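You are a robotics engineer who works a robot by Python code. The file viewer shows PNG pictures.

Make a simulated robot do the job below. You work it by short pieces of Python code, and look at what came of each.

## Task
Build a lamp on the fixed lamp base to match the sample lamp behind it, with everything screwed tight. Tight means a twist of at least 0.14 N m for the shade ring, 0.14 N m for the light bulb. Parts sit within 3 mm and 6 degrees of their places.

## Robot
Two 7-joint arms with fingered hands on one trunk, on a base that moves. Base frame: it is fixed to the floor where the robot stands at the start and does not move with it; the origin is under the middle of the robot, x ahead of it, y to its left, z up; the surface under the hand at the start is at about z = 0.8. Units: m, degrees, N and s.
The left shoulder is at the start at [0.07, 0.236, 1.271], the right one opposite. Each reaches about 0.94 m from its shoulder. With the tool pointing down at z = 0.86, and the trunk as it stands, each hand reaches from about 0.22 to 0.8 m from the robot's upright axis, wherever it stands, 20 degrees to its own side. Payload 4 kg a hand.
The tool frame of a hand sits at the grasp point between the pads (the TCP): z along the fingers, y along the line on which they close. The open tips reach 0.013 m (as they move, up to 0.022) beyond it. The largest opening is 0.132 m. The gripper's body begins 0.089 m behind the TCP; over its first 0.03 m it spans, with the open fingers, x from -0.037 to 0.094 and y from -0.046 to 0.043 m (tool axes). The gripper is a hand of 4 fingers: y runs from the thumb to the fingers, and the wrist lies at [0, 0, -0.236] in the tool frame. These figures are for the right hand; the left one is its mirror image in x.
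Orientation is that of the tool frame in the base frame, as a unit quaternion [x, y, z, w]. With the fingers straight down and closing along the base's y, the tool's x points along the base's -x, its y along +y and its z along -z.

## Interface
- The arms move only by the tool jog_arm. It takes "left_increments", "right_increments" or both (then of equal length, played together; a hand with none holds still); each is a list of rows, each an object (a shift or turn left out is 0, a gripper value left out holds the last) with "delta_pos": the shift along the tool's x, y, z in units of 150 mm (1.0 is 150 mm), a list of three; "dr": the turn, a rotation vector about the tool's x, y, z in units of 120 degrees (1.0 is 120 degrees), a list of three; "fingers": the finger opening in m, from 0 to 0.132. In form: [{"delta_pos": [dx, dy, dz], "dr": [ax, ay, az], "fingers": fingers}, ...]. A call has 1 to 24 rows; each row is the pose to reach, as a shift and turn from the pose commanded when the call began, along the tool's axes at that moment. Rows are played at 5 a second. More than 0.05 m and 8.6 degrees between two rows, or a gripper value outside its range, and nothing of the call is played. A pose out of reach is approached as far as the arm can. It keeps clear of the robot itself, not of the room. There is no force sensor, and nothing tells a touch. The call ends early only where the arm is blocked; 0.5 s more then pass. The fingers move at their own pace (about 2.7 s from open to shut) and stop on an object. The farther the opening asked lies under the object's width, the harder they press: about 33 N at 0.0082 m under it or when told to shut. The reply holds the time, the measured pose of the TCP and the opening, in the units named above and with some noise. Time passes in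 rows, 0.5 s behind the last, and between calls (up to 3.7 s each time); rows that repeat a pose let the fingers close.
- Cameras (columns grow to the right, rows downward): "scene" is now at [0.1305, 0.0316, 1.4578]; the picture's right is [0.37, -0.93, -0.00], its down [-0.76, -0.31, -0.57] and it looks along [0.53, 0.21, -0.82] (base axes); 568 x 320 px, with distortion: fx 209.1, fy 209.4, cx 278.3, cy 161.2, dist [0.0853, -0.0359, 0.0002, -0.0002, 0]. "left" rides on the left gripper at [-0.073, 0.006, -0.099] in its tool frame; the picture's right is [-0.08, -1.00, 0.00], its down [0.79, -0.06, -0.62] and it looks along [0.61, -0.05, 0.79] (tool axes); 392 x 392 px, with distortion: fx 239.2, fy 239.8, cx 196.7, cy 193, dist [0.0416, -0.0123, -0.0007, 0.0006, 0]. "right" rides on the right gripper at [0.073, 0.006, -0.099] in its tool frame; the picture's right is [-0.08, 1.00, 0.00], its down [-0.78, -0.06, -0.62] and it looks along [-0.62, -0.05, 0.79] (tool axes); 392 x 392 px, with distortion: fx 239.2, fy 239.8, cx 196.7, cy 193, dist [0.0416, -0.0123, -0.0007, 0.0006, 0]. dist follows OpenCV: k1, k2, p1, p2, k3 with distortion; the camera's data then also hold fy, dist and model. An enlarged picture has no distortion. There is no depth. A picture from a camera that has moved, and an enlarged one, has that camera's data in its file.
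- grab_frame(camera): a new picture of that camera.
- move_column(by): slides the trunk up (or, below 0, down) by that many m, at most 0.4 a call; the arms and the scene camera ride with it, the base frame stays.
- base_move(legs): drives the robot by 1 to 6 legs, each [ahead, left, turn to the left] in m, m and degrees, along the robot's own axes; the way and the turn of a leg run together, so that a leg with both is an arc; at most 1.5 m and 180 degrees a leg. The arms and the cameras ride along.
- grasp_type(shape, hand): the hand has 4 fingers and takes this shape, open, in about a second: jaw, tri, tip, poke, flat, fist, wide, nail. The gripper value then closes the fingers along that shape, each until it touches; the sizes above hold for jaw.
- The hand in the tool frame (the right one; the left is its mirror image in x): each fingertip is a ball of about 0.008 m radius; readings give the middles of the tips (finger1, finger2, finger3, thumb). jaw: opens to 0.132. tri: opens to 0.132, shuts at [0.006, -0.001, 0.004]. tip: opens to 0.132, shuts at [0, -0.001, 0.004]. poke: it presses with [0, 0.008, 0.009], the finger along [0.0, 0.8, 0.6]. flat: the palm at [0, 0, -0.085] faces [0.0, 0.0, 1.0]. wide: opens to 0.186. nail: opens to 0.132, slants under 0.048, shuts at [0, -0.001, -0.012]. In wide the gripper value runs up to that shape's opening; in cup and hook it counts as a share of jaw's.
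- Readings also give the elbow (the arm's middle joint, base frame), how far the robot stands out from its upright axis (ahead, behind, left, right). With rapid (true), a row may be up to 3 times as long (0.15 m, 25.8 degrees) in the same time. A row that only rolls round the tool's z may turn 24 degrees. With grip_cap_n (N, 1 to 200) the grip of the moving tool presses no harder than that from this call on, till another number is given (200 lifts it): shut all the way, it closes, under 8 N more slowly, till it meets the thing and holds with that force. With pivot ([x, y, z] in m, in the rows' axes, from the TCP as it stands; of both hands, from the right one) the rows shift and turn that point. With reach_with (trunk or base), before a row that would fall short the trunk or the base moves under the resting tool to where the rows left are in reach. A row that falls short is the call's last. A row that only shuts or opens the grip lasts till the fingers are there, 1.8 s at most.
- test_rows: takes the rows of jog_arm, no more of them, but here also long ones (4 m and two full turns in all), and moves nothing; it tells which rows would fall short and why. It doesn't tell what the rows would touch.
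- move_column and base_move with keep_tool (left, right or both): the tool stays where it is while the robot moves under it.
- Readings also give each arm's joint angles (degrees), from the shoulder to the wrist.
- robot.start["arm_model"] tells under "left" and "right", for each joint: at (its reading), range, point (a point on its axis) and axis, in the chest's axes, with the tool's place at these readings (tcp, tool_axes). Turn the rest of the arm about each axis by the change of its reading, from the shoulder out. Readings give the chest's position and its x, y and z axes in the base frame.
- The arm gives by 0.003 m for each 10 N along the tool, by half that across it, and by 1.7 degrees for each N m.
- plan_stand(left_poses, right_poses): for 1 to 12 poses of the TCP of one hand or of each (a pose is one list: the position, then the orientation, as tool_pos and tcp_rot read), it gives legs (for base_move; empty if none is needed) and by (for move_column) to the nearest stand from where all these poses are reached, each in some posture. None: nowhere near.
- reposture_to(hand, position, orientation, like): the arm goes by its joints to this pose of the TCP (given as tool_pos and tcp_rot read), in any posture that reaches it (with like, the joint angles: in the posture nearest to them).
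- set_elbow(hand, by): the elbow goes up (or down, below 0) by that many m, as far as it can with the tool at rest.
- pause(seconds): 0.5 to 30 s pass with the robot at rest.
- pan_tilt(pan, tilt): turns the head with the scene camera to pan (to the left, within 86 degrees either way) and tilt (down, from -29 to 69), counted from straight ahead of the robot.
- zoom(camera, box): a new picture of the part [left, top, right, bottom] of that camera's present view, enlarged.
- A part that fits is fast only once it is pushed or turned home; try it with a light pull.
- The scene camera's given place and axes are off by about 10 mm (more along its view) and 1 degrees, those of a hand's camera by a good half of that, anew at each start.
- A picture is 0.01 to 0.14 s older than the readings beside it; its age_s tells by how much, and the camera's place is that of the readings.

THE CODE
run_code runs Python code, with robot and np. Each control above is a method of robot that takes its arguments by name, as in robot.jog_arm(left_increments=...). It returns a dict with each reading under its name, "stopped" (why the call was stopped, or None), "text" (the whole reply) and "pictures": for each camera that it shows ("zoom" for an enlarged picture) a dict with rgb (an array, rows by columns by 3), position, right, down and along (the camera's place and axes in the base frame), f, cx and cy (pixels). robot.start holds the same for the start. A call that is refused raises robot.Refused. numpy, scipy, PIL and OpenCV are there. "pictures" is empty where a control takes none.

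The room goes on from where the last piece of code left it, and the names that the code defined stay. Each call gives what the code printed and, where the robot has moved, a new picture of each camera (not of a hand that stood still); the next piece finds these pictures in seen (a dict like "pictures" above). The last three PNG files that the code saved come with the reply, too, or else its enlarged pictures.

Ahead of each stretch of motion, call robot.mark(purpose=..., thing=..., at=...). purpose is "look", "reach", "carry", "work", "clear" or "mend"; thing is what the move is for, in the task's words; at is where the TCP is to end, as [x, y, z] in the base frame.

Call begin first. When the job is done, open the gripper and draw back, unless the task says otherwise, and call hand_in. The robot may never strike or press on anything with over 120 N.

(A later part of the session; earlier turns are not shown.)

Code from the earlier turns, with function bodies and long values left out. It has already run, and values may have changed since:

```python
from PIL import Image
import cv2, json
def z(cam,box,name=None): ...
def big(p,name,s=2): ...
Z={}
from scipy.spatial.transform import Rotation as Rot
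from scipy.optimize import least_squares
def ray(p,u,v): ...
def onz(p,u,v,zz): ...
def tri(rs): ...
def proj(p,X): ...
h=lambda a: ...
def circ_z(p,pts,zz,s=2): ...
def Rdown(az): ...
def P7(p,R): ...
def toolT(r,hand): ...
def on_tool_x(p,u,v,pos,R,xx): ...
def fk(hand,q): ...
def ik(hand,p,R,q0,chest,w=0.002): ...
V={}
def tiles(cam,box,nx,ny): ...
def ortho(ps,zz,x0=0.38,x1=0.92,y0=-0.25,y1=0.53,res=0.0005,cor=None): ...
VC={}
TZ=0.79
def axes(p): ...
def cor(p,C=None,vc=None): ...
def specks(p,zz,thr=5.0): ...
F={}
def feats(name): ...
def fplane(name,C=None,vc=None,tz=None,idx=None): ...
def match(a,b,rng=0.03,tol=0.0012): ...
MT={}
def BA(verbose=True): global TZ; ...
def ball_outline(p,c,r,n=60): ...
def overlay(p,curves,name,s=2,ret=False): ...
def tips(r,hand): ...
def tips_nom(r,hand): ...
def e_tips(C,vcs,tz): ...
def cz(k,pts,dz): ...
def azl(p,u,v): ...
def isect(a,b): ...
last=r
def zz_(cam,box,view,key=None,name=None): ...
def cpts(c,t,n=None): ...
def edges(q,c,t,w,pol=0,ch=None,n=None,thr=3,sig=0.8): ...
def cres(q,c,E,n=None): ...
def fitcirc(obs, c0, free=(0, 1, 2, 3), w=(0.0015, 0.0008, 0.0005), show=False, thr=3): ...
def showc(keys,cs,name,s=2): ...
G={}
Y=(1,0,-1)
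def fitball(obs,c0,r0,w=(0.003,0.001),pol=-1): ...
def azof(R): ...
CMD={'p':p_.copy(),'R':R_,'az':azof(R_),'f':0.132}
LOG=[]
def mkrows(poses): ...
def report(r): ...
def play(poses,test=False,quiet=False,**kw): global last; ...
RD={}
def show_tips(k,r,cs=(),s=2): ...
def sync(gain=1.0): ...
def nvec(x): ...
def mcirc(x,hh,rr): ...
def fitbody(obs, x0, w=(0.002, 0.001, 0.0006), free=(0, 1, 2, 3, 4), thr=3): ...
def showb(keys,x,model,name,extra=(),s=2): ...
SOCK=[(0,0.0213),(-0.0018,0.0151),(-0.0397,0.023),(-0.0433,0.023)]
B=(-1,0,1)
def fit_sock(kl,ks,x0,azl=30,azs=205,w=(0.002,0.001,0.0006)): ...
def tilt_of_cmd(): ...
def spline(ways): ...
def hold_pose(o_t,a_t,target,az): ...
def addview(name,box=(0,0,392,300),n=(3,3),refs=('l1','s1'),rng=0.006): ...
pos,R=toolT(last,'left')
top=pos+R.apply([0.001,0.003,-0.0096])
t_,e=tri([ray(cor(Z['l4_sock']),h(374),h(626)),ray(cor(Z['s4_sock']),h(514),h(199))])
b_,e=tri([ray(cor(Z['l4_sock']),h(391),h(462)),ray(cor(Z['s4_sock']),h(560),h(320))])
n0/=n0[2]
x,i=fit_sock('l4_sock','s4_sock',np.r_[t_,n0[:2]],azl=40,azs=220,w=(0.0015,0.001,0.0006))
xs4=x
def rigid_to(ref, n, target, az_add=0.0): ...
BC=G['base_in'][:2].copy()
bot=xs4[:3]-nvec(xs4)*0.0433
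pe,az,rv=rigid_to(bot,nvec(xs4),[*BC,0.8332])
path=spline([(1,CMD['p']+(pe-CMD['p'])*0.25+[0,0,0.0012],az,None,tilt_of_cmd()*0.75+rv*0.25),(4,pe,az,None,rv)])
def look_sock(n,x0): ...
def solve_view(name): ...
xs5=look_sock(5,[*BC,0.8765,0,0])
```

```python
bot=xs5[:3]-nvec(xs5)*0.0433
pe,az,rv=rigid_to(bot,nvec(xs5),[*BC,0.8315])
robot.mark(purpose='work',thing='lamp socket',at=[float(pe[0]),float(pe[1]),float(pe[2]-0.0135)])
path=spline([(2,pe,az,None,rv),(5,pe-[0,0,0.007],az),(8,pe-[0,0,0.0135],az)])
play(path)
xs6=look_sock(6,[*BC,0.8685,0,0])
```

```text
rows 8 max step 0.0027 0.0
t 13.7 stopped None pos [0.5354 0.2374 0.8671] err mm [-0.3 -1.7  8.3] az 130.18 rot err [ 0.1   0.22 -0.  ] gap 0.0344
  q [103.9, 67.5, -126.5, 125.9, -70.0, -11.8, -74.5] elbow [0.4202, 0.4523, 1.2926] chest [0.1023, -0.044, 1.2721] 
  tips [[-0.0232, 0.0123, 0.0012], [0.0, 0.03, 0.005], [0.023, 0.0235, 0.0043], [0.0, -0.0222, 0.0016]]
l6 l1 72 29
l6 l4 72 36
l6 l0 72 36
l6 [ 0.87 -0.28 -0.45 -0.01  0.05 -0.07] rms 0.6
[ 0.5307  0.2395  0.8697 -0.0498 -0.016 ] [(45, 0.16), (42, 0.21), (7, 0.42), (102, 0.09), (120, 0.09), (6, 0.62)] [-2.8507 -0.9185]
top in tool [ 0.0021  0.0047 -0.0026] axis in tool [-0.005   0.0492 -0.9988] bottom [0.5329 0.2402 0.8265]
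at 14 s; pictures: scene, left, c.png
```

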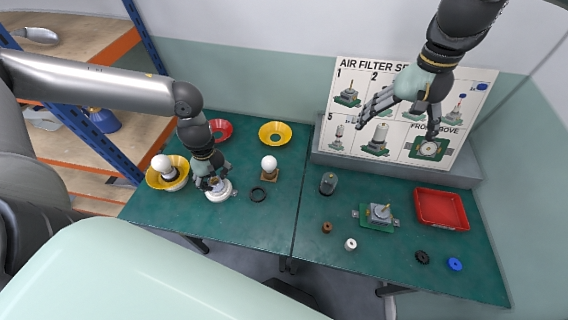

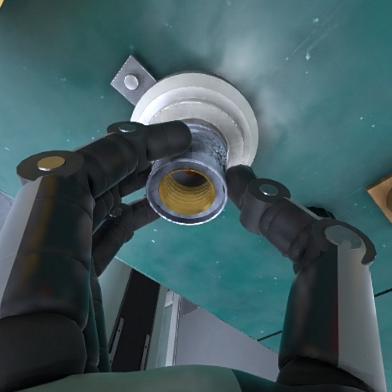

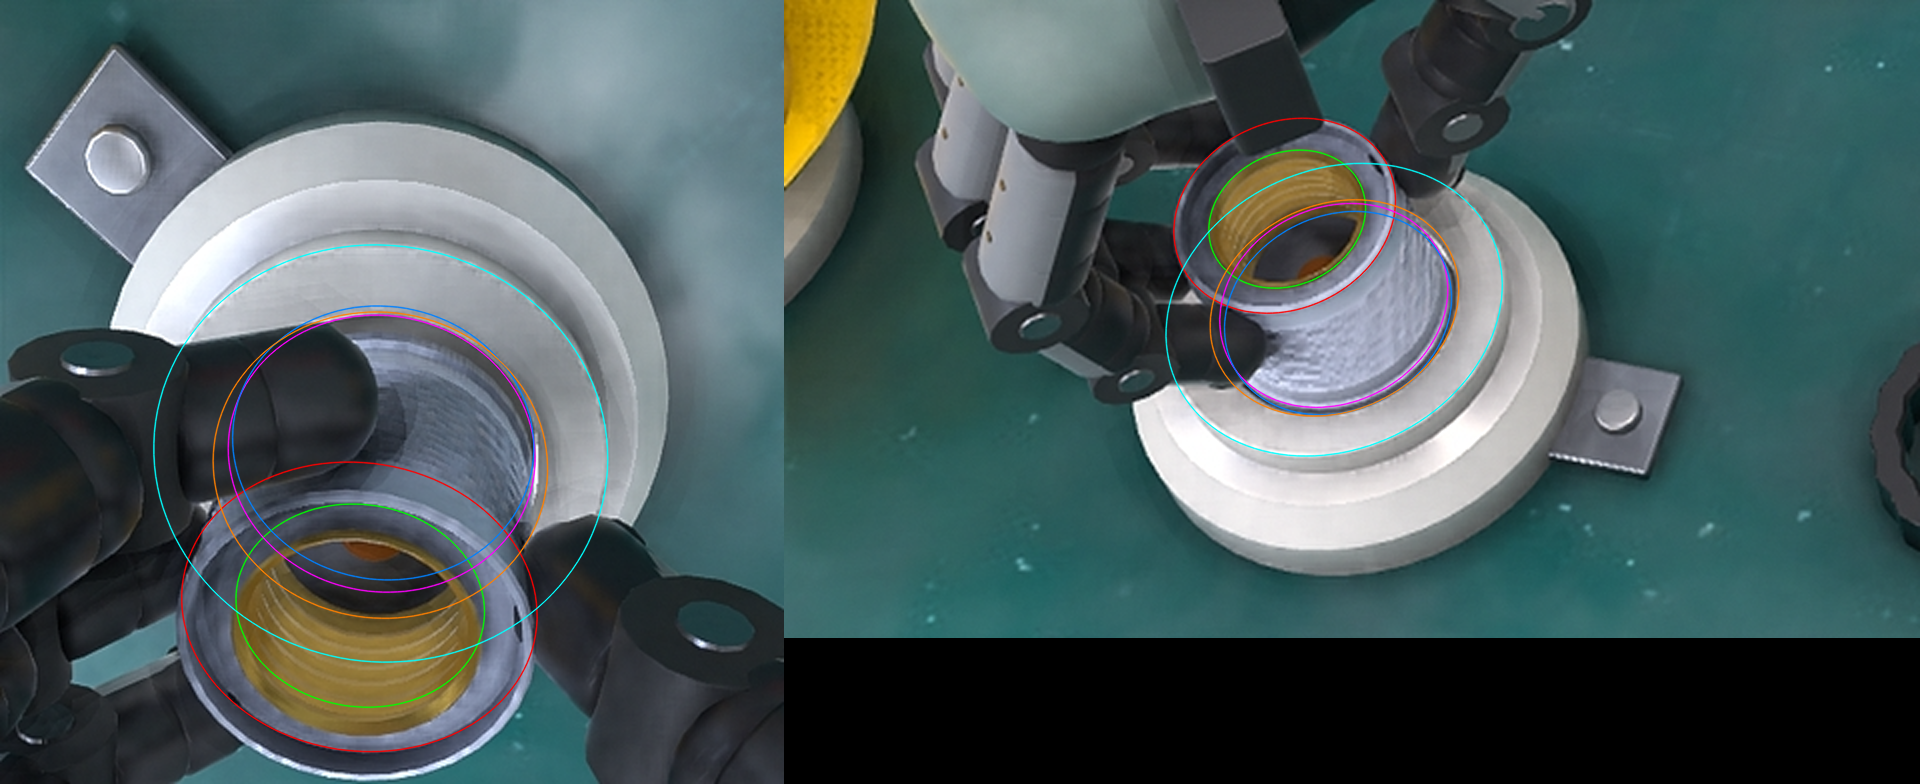

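```python
t_,e=tri([ray(cor(Z['l6_sock']),h(357),h(636)),ray(cor(Z['s6_sock']),h(500),h(215))]); print(t_,e)
b_=np.r_[BC,t_[2]-0.0433]; n0=t_-b_; n0/=n0[2]
x,i=fit_sock('l6_sock','s6_sock',np.r_[t_,n0[:2]],azl=40,azs=220,w=(0.0015,0.001,0.0006)); print(x,i,np.degrees(x[3:]))
pos,R=toolT(last,'left')
print('top in tool',R.inv().apply(x[:3]-pos),'axis in tool',R.inv().apply(nvec(x)),'bottom',x[:3]-nvec(x)*0.0433)
showb(['l6_sock','s6_sock'],x,SOCK[:2],'c.png',extra=[G['base_in']]); xs6=x
zz_('left',[130,90,250,210],'l6','tmp','a.png');zz_('scene',[203,172,233,198],'s1','tmp','b.png');
```

```text
[0.5298 0.2387 0.8711] [8.413298800856063e-05, 8.413298800858868e-05]
[ 0.5291  0.2381  0.8727 -0.0386 -0.0056] [(68, 0.08), (120, 0.08), (24, 0.08), (102, 0.09), (120, 0.12), 0] [-2.2088 -0.3189]
top in tool [ 0.004   0.0048 -0.0057] axis in tool [-0.0203  0.05   -0.9985] bottom [0.5308 0.2384 0.8295]
at 14 s; pictures: c.png, a.png, b.png
```

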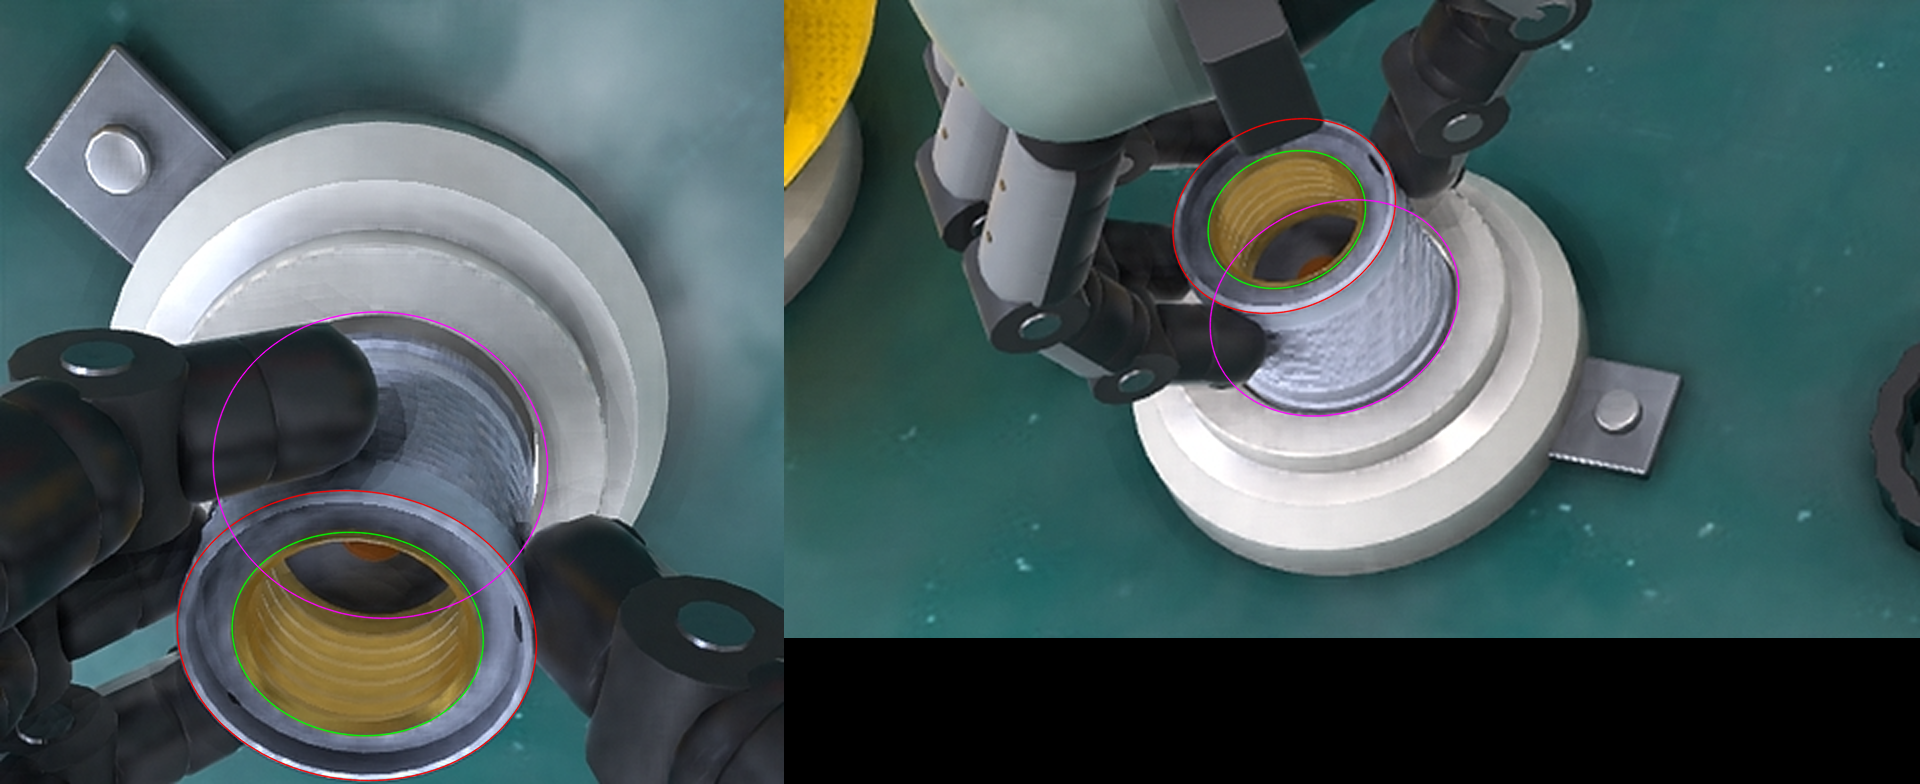

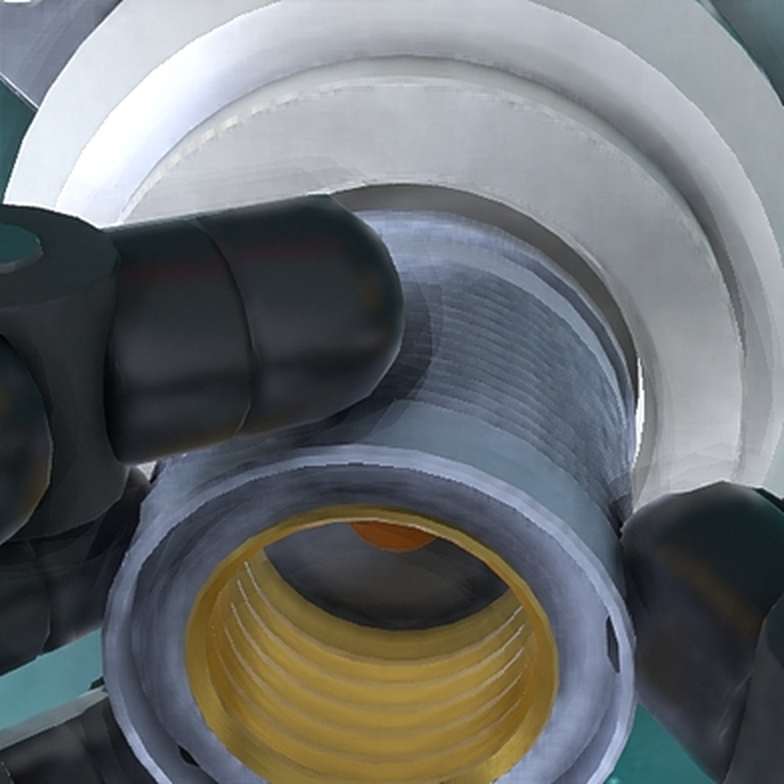

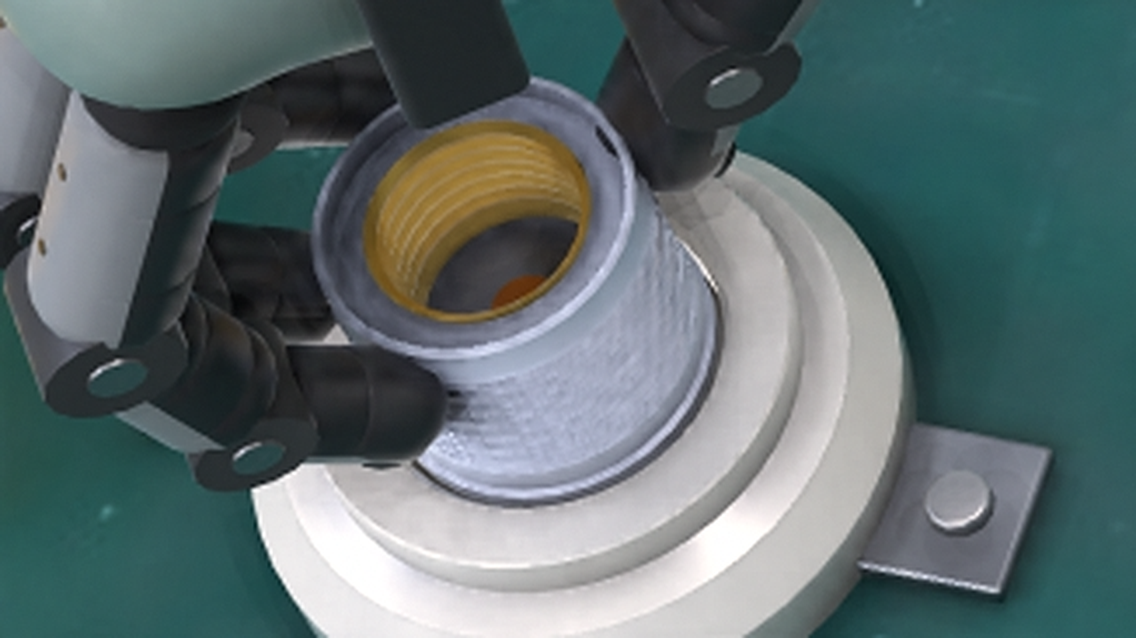

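```python
for a,b in [((341,448),(513,207)),((449,440),(613,237)),((449,463),(603,258)),((343,471),(501,228))]:
    print(tri([ray(cor(Z['l1_base']),h(a[0]),h(a[1])),ray(cor(Z['s_base']),h(b[0]),h(b[1]))]))
def crop(k,box,s): 
    im=Image.fromarray(Z[k]['rgb']).crop(box); return im.resize((im.size[0]*s,im.size[1]*s),Image.BICUBIC)
crop('l1_base',(150,190,250,260),10).save('a.png'); crop('s_base',(230,85,330,155),10).save('b.png')
im=np.hstack([np.array(crop('s_sock',(195,160,370,280),4)),np.array(crop('l2_sock',(110,20,285,140),4))]); Image.fromarray(im).save('c.png')
print(LOG[-1][1]['chest axes'],LOG[-2][1]['chest axes'])
```

```text
(array([0.534 , 0.2485, 0.829 ]), [0.00010039029806770514, 0.0001003902980677807])
(array([0.5343, 0.2294, 0.8296]), [3.556098737309802e-05, 3.556098737310713e-05])
(array([0.5295, 0.2295, 0.8296]), [0.0003273156920895702, 0.00032731569208951656])
(array([0.529 , 0.2486, 0.8291]), [0.00014726282027792523, 0.0001472628202778182])
[[0.9845, -0.1751, -0.0018], [0.1751, 0.9845, 0.0005], [0.0017, -0.0008, 1.0]] [[0.9845, -0.1751, -0.0034], [0.1751, 0.9845, -0.0013], [0.0035, 0.0007, 1.0]]
at 14 s; pictures: a.png, b.png, c.png
```

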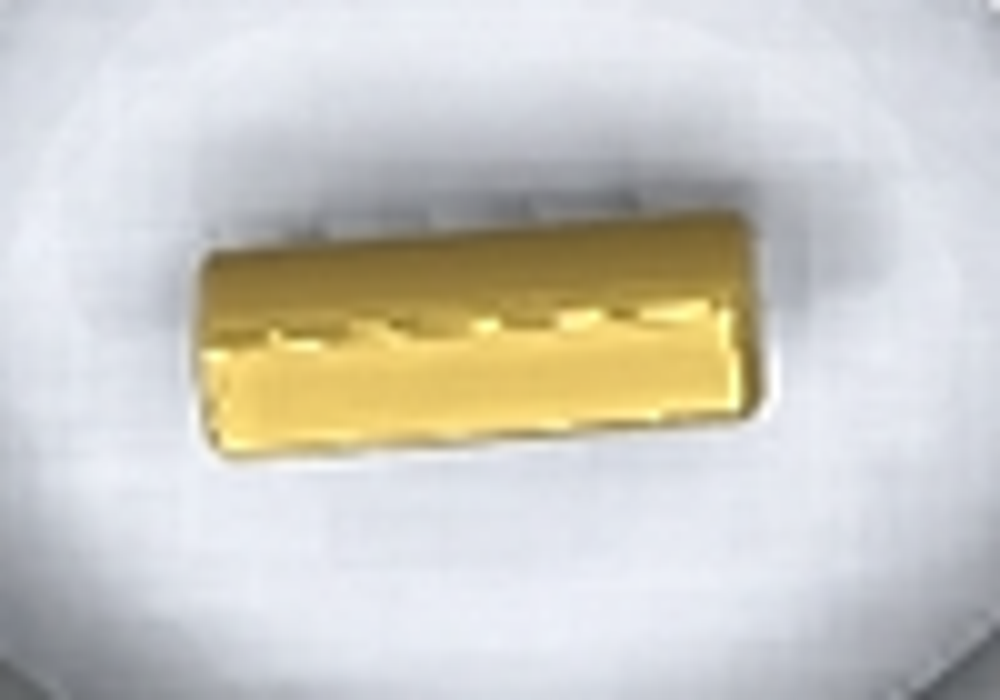

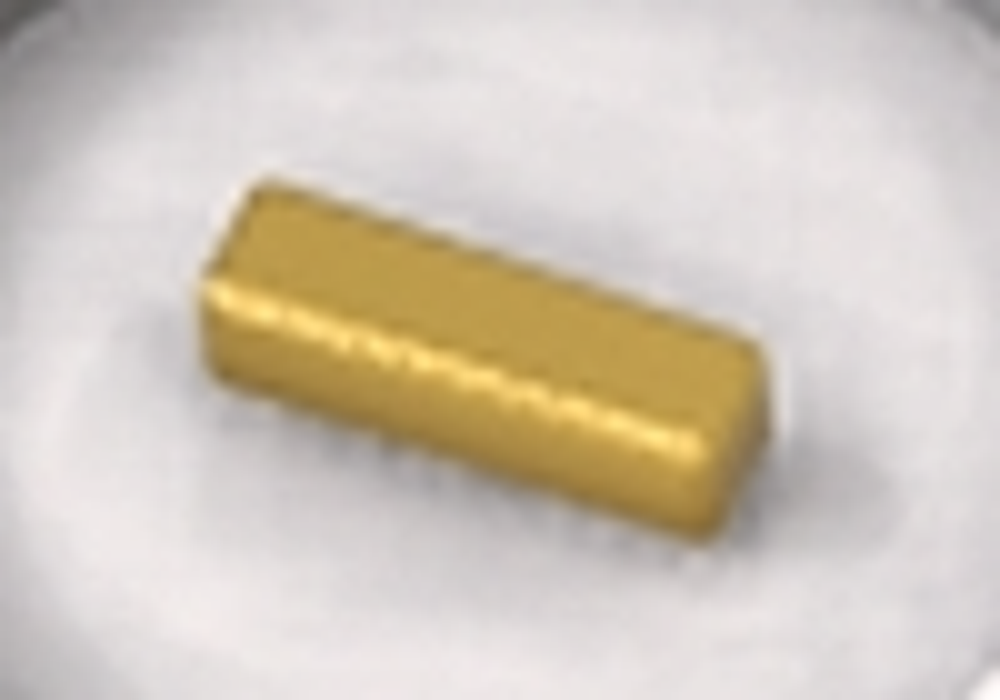

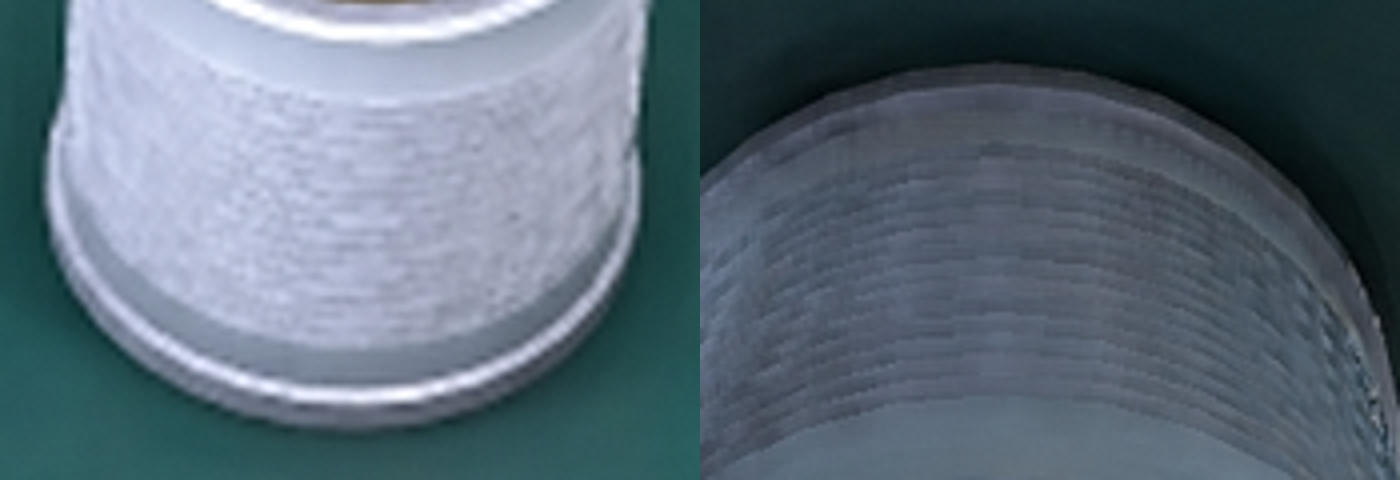

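```python
def about(p,az,tl,A,dth,dz=0.0):
    Rz=Rot.from_euler('z',dth,degrees=True); A3=np.r_[A[:2],0]
    return A3+Rz.apply(np.array(p)-A3)+[0,0,dz],az+dth,Rz.apply(tl)
OFF=np.array([0.001,0.0003])
A=BC-OFF
p_s=pe-[0,0,0.0062]; az_s=130.; tl_s=rv.copy()
def sock_pose(th,dz=0.0):
    p,a,t=about(p_s,az_s,tl_s,A,th,dz); return (p,a,None,Rot.from_rotvec(t))
robot.mark(purpose='work',thing='lamp socket',at=[float(v) for v in p_s])
r=play([sock_pose(0,-0.004),sock_pose(2,-0.001)]+[sock_pose(t) for t in (7,13,19,25,30)])
th=30
```

```text
t 15.6 stopped None pos [0.5343 0.242  0.867 ] err mm [-0.6  0.4  0.9] az 159.33 rot err [-0.2   0.05 -0.85] gap 0.033
  q [101.9, 68.3, -123.7, 125.1, -71.8, -10.5, -46.3] elbow [0.4181, 0.4563, 1.2858] chest [0.1062, -0.0423, 1.2711] 
  tips [[-0.0234, 0.0141, 0.0016], [-0.0004, 0.0316, 0.0062], [0.0227, 0.0257, 0.0052], [0.0, -0.0222, 0.0016]]
at 16 s; pictures: scene, left
```

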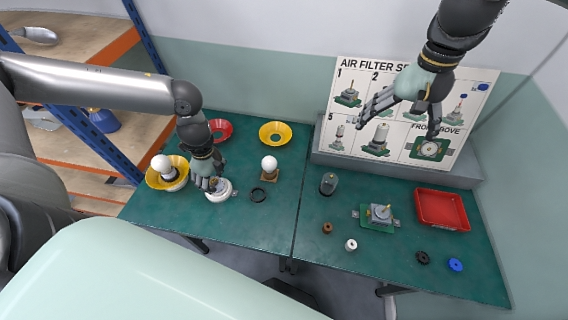

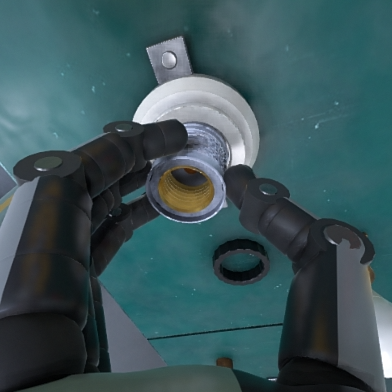

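```python
def brass_centre(k):
    im=Z[k]['rgb'].astype(float); m=((im[...,0]-im[...,2])>35).astype(np.uint8)
    m=cv2.morphologyEx(m,cv2.MORPH_CLOSE,np.ones((5,5),np.uint8))
    cs,_=cv2.findContours(m,cv2.RETR_EXTERNAL,cv2.CHAIN_APPROX_NONE)
    t=proj(cor(Z[k]),np.r_[BC,0.87])[0]
    cs=[c for c in cs if cv2.contourArea(c)>500]
    c=min(cs,key=lambda c:np.linalg.norm(c[:,0].mean(0)-t))
    M=cv2.moments(cv2.convexHull(c)); return M['m10']/M['m00'],M['m01']/M['m00']
def look_sock(n):
    addview('l%d'%n,refs=('l1','l4','l0'))
    kl,ks='l%d_sock'%n,'s%d_sock'%n
    zz_('left',[100,55,290,245],'l%d'%n,kl); zz_('scene',[194,168,242,206],'s1',ks)
    solve_view('l%d'%n)
    t_,e=tri([ray(cor(Z[kl]),*brass_centre(kl)),ray(cor(Z[ks]),*brass_centre(ks))]); print('brass',t_,e)
    t_=t_+[0,0,0.0018]; n0=(t_-np.r_[BC,t_[2]-0.0433])/0.0433
    azl=CMD['az']-90
    x,i=fitbody([(kl,0,0.0213,-1,(azl+70,azl+290),None),(kl,-0.0018,0.0151,1,None,B),(ks,0,0.0213,-1,None,None),(ks,-0.0018,0.0151,1,None,B)],np.r_[t_,n0[:2]],w=(0.002,0.0012,0.0006)); print(x,i,np.degrees(x[3:]))
    pos,R=toolT(last,'left')
    print('top in tool',R.inv().apply(x[:3]-pos),'axis in tool',R.inv().apply(nvec(x)),'bottom',x[:3]-nvec(x)*0.0433)
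    showb([kl,ks],x,SOCK[:2],'c.png',extra=[G['base_in']]); return x
xs7=look_sock(7)
```

```text
l7 l1 89 35
l7 l4 89 27
l7 l0 89 36
l7 [ 1.79  0.31 -0.58 -0.06 -0.05 -0.07] rms 0.42
brass [0.5291 0.24   0.8672] [0.00015112715795414684, 0.00015112715795423092]
[ 0.5288  0.2396  0.8699 -0.0654  0.0036] [(74, 0.05), (120, 0.06), (85, 0.1), (120, 0.1)] [-3.7474  0.2077]
top in tool [ 0.004   0.0044 -0.003 ] axis in tool [-0.0316  0.0875 -0.9957] bottom [0.5316 0.2395 0.8267]
at 16 s; pictures: c.png
```

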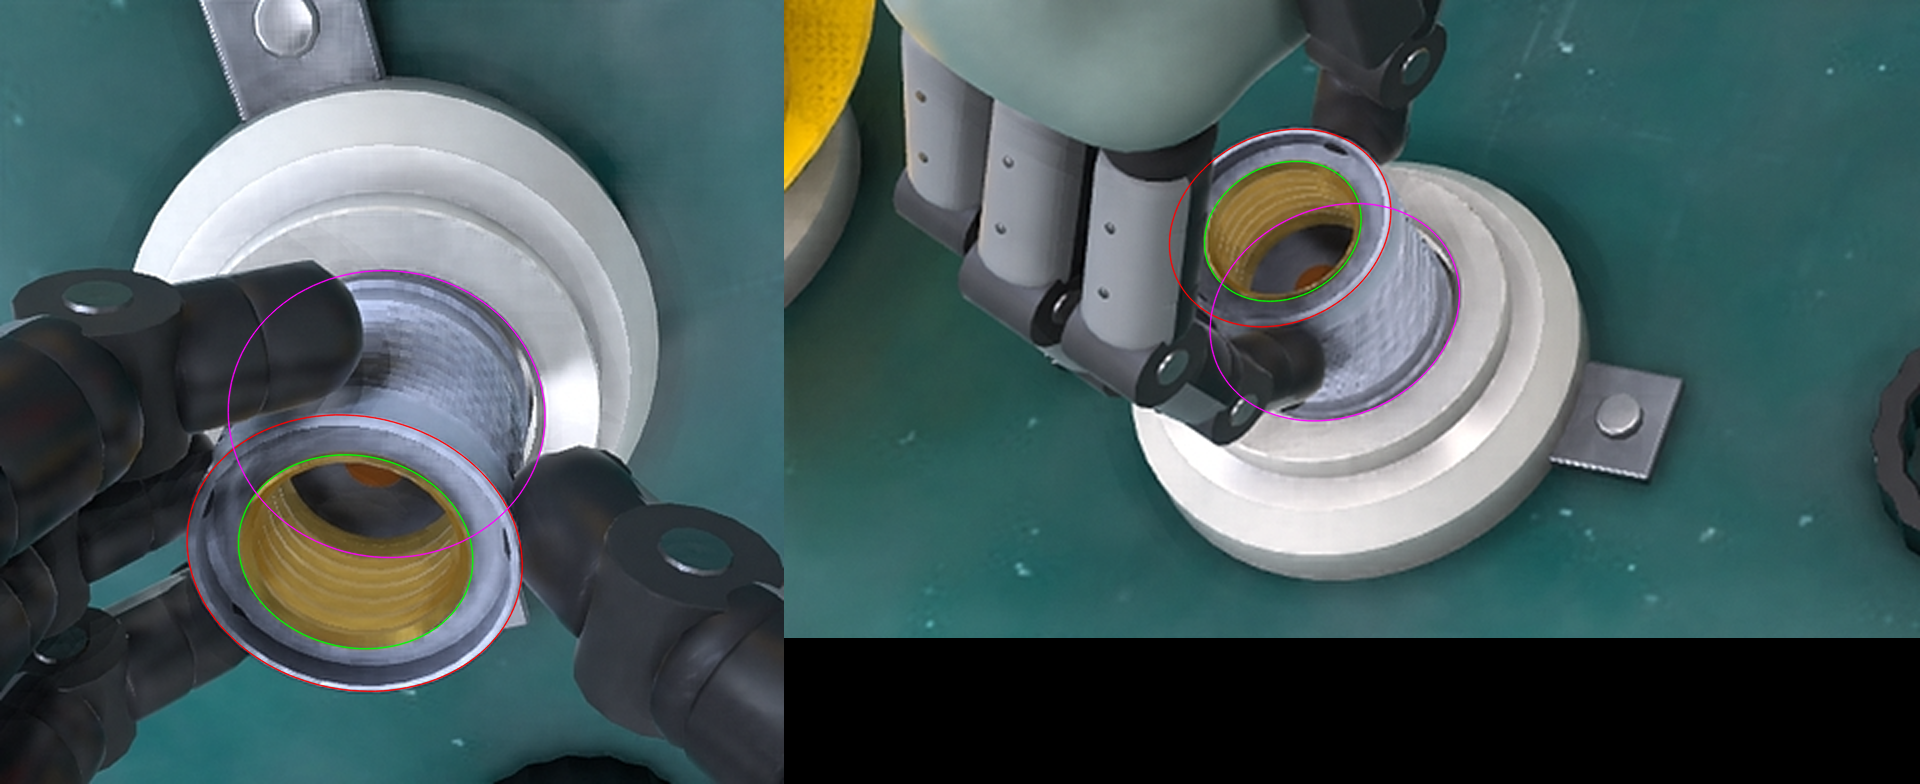

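```python
p,a,t=about(p_s,az_s,tl_s,A,25)
tl2=(Rot.from_euler('y',2.5,degrees=True)*Rot.from_rotvec(t)).as_rotvec()
p1=p+[0.0028,-0.0003,-0.001]; p2=p+[0.0036,0.001,-0.0105]
robot.mark(purpose='work',thing='lamp socket',at=[float(v) for v in p2])
play(spline([(2,p1,a,None,tl2),(6,p2,a)]))
xs8=look_sock(8)
```

```text
rows 6 max step 0.0033 2.5
t 17.2 stopped None pos [0.5385 0.2405 0.8611] err mm [-0.2 -1.7  5.5] az 155.21 rot err [-0.25  0.1   0.1 ] gap 0.0331
  q [101.0, 66.1, -124.3, 121.5, -71.0, -7.7, -51.9] elbow [0.4286, 0.4501, 1.2855] chest [0.1036, -0.0439, 1.2742] 
  tips [[-0.0228, 0.0126, 0.0021], [-0.0004, 0.0316, 0.0062], [0.0227, 0.0257, 0.0052], [0.0, -0.0222, 0.0016]]
l8 l1 90 36
l8 l4 90 27
l8 l0 90 40
l8 [ 0.08  0.28  0.02  0.05  0.01 -0.03] rms 0.45
brass [0.5319 0.2395 0.8643] [0.00020685533947057747, 0.00020685533947065217]
[ 0.5316  0.2391  0.8671  0.0017 -0.0002] [(72, 0.07), (120, 0.09), (90, 0.11), (120, 0.11)] [ 0.0998 -0.0092]
top in tool [ 0.0039  0.006  -0.0057] axis in tool [-0.0326  0.0633 -0.9975] bottom [0.5316 0.2391 0.8238]
at 17 s; pictures: scene, left, c.png
```

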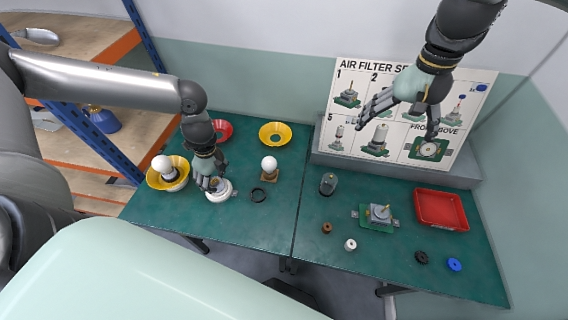

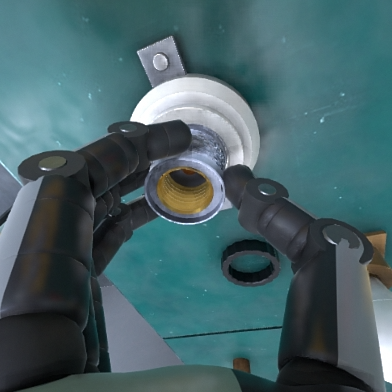

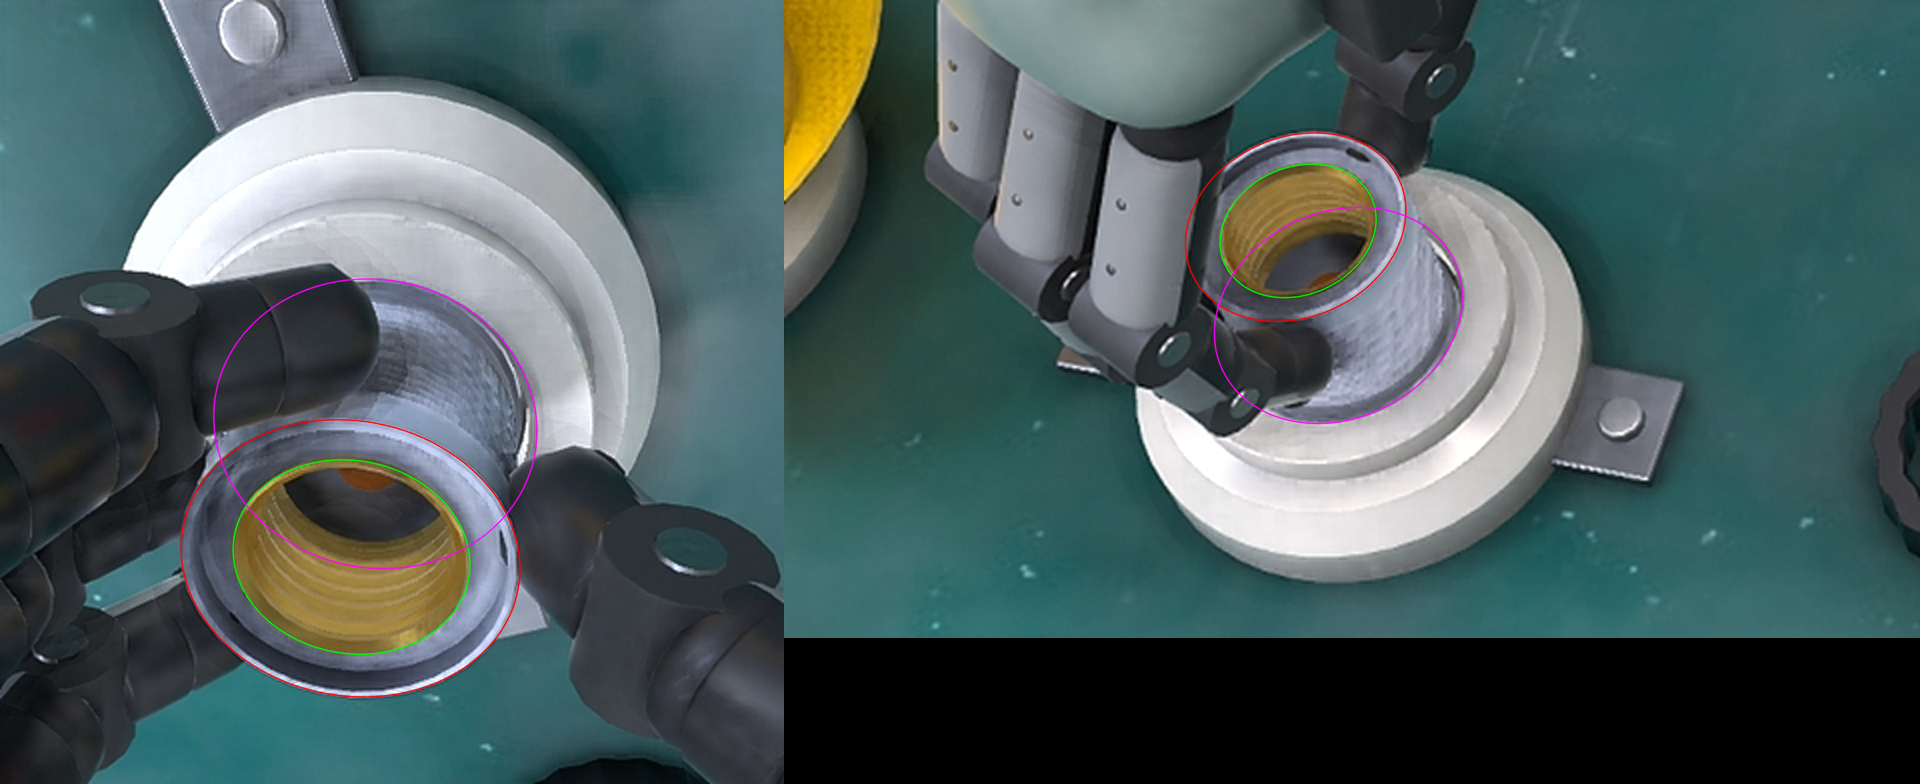

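```python
p3=np.array([p2[0]-0.0008,p2[1]-0.0016,0.8675])
play(spline([(4,p3,a)]))
xs9=look_sock(9)
```

```text
rows 4 max step 0.0041 0.0
t 18.4 stopped None pos [0.5377 0.2412 0.8636] err mm [-0.2  0.6 -3.9] az 155.38 rot err [-0.09  0.06  0.25] gap 0.0321
  q [101.3, 66.4, -123.9, 122.5, -71.7, -8.0, -51.0] elbow [0.4275, 0.4501, 1.2904] chest [0.1062, -0.0426, 1.2744] 
  tips [[-0.0228, 0.0126, 0.0021], [0.0004, 0.0301, 0.0066], [0.0227, 0.0257, 0.0052], [0.0, -0.0222, 0.0016]]
l9 l1 86 38
l9 l4 86 30
l9 l0 86 41
l9 [ 1.3  -0.18  0.15 -0.06  0.03 -0.04] rms 0.47
brass [0.5319 0.2396 0.8644] [0.00019956236421133774, 0.00019956236421126482]
[ 0.5317  0.2392  0.8671  0.0018 -0.0007] [(68, 0.05), (120, 0.07), (91, 0.11), (120, 0.11)] [ 0.1021 -0.0423]
top in tool [ 0.0042  0.0049 -0.0034] axis in tool [-0.0349  0.0636 -0.9974] bottom [0.5316 0.2392 0.8238]
at 18 s; pictures: scene, c.png
```

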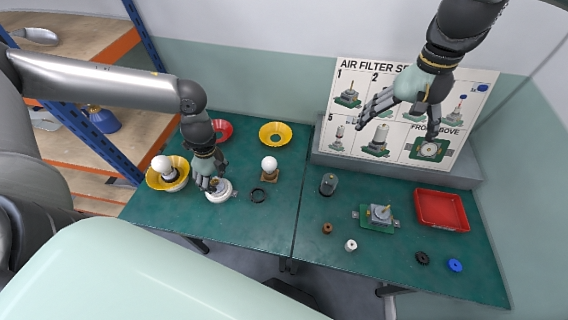

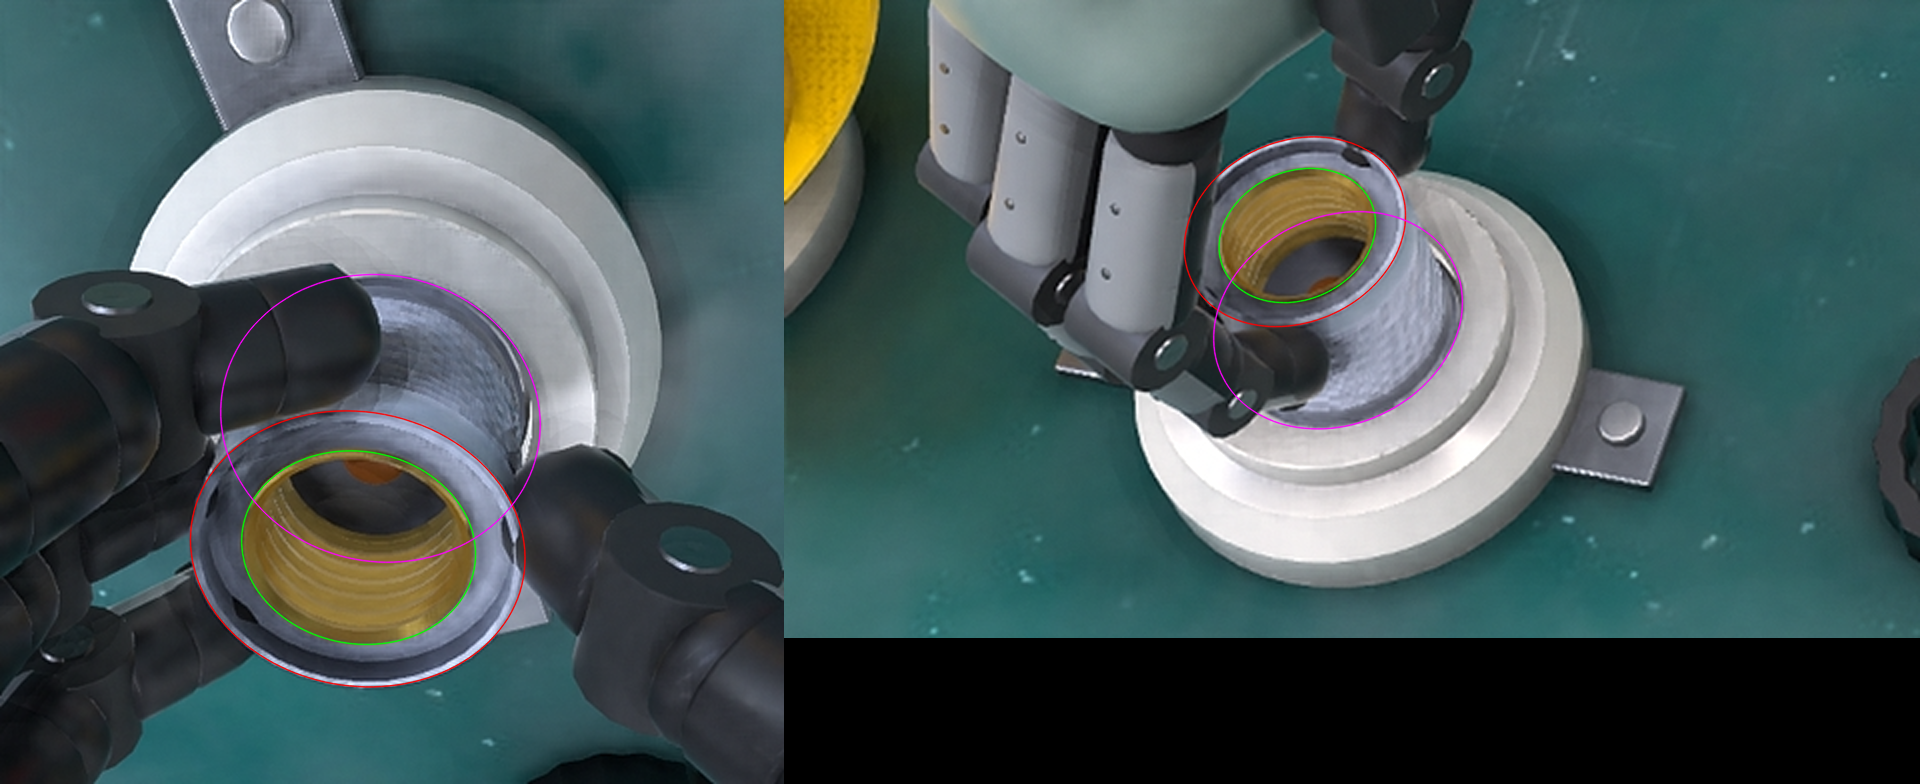

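```python
BC=np.array([0.5316,0.2391])
robot.mark(purpose='clear',thing='lamp socket',at=[float(v) for v in p3])
r=robot.grasp_type(shape='wide',hand='left'); last=r; CMD['f']=0.186; report(r)
zz_('scene',[170,120,260,210],'s1','s10_hand','a.png')
G['shade_hole'],i=fitcirc([('s_shade',1,None,Y),('s1_shade',1,None,Y)],G['shade_hole'],w=(0.002,0.001)); print('shade_hole',G['shade_hole'],i)
G['shade_rim'],i=fitcirc([('s_shade',-1,None,Y),('s1_shade',-1,None,Y)],G['shade_rim'],w=(0.002,0.001)); print('shade_rim',G['shade_rim'],i)
S1=dict(seen['scene'],cam='scene',view='s1')
print(onz(cor(S1),255,117,TZ),onz(cor(S1),300,125,TZ))
```

```text
t 19.3 stopped None pos [0.5396 0.2419 0.8676] err mm [1.7 1.3 0.1] az 155.38 rot err [-0.12 -0.1   0.25] gap 0.1487
  q [101.7, 66.5, -123.7, 122.6, -72.0, -7.7, -51.0] elbow [0.4244, 0.4509, 1.2911] chest [0.1056, -0.0429, 1.2757] 
  tips [[-0.0232, 0.098, -0.0086], [-0.0002, 0.0949, -0.0065], [0.023, 0.0948, -0.0078], [0.0003, -0.0946, -0.0101]]
shade_hole [0.8146 0.0994 0.8038 0.023 ] [(120, 0.11), (120, 0.18)]
shade_rim [0.8147 0.0994 0.8319 0.0687] [(120, 0.07), (120, 0.07)]
[0.9217 0.2189 0.8016] [0.9144 0.0094 0.8016]
at 19 s; pictures: scene, left, a.png
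```

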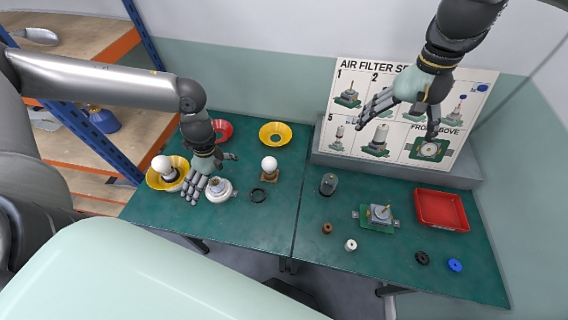

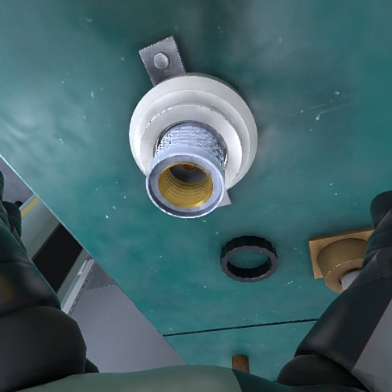

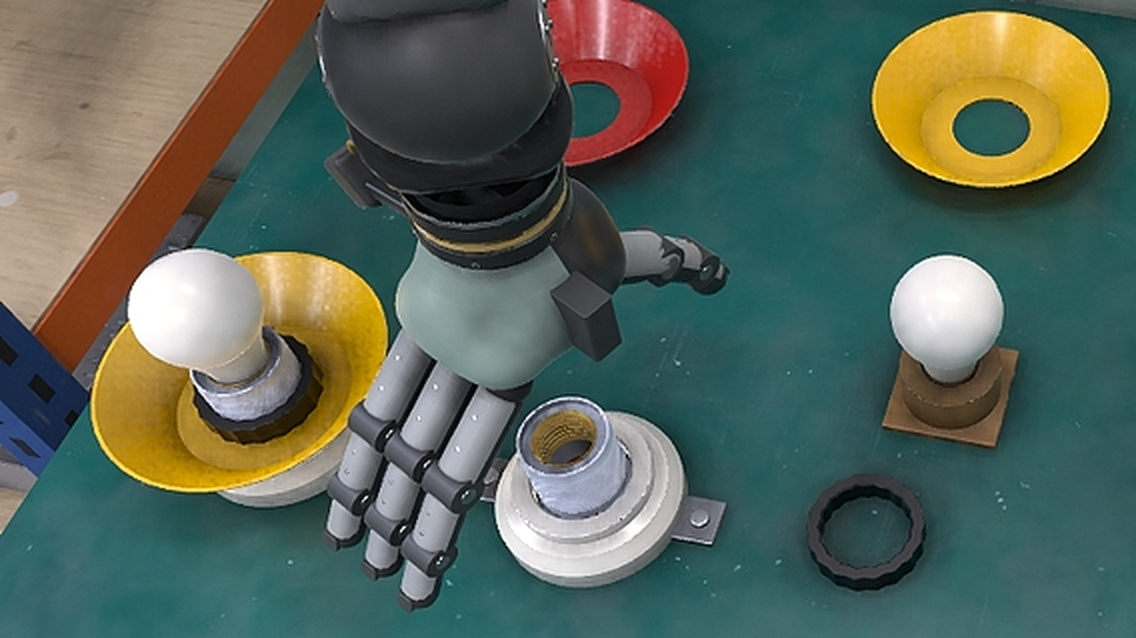

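```python
SH=G['shade_rim']
tgt=np.array([SH[0],SH[1],0.826]); Z0=np.zeros(3)
robot.mark(purpose='reach',thing='yellow shade',at=[float(v) for v in tgt])
p0=CMD['p']
path=spline([(3,p0+[0.008,-0.002,0.045],160,0.18,tilt_of_cmd()*0.7),(8,[0.665,0.19,0.955],195,0.17,Z0),(14,[0.803,0.106,0.925],236,0.165,Z0),(17,[tgt[0],tgt[1],0.868],240,0.165,Z0),(21,tgt,240,0.165,Z0)])
r=play(path,test=True)
if 'every row is in reach' in r['text']: play(path,grip_cap_n=10)
```

```text
rows 21 max step 0.0334 8.4
every row is in reach
left fingertips at the last pose, as now bent (base frame): [[0.745, 0.024, 0.837], [0.765, 0.013, 0.836], [0.785, 0.002, 0.836], [0.864, 0.185, 0.838]]
t 24.8 stopped None pos [0.8145 0.1007 0.8255] err mm [-0.2  1.3 -0.5] az 239.87 rot err [ 0.33 -0.09 -0.13] gap 0.1658
  q [85.5, 18.4, -116.9, 43.5, -66.6, 16.6, 9.7] elbow [0.5571, 0.1996, 1.2387] chest [0.1078, -0.0426, 1.278] 
  tips [[-0.0229, 0.0913, -0.0057], [0.0003, 0.0902, -0.006], [0.0232, 0.0909, -0.0053], [0.001, -0.0911, -0.007]]
at 25 s; pictures: scene, left
```

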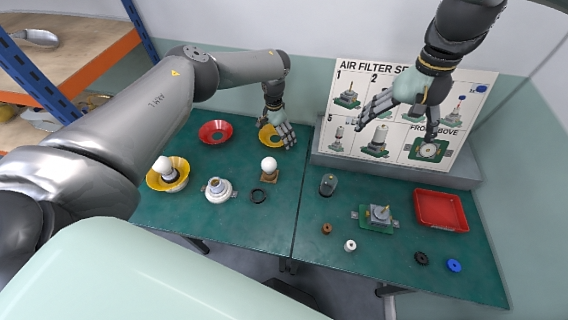

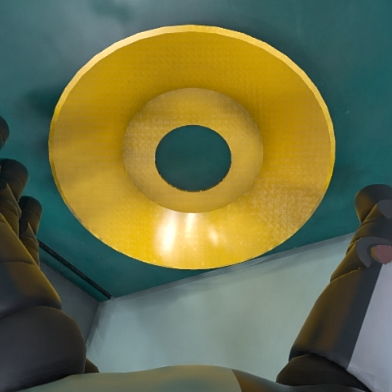

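```python
zz_('left',[0,0,392,392],'l11','l11_sh'); zz_('scene',[250,105,310,155],'s1','s11_sh')
c,i=fitcirc([('l11_sh',-1,None,Y)],G['shade_rim'],free=(0,1,2),w=(0.003,0.0015,0.001)); print(c,i)
c2,i=fitcirc([('l11_sh',1,None,Y)],G['shade_hole'],free=(0,1,2),w=(0.003,0.0015,0.001)); print(c2,i)
pos,R=toolT(last,'left'); print('in tool',R.inv().apply(c[:3]-pos),R.inv().apply(c2[:3]-pos))
Image.fromarray(show_tips('s11_sh',last,[c])).save('a.png')
```

```text
[0.8141 0.0971 0.829  0.0687] [(120, 0.0)]
[0.8139 0.0971 0.8008 0.023 ] [(120, 0.13)]
in tool [ 0.0015  0.0033 -0.0035] [0.0014 0.0035 0.0246]
at 25 s; pictures: a.png
```

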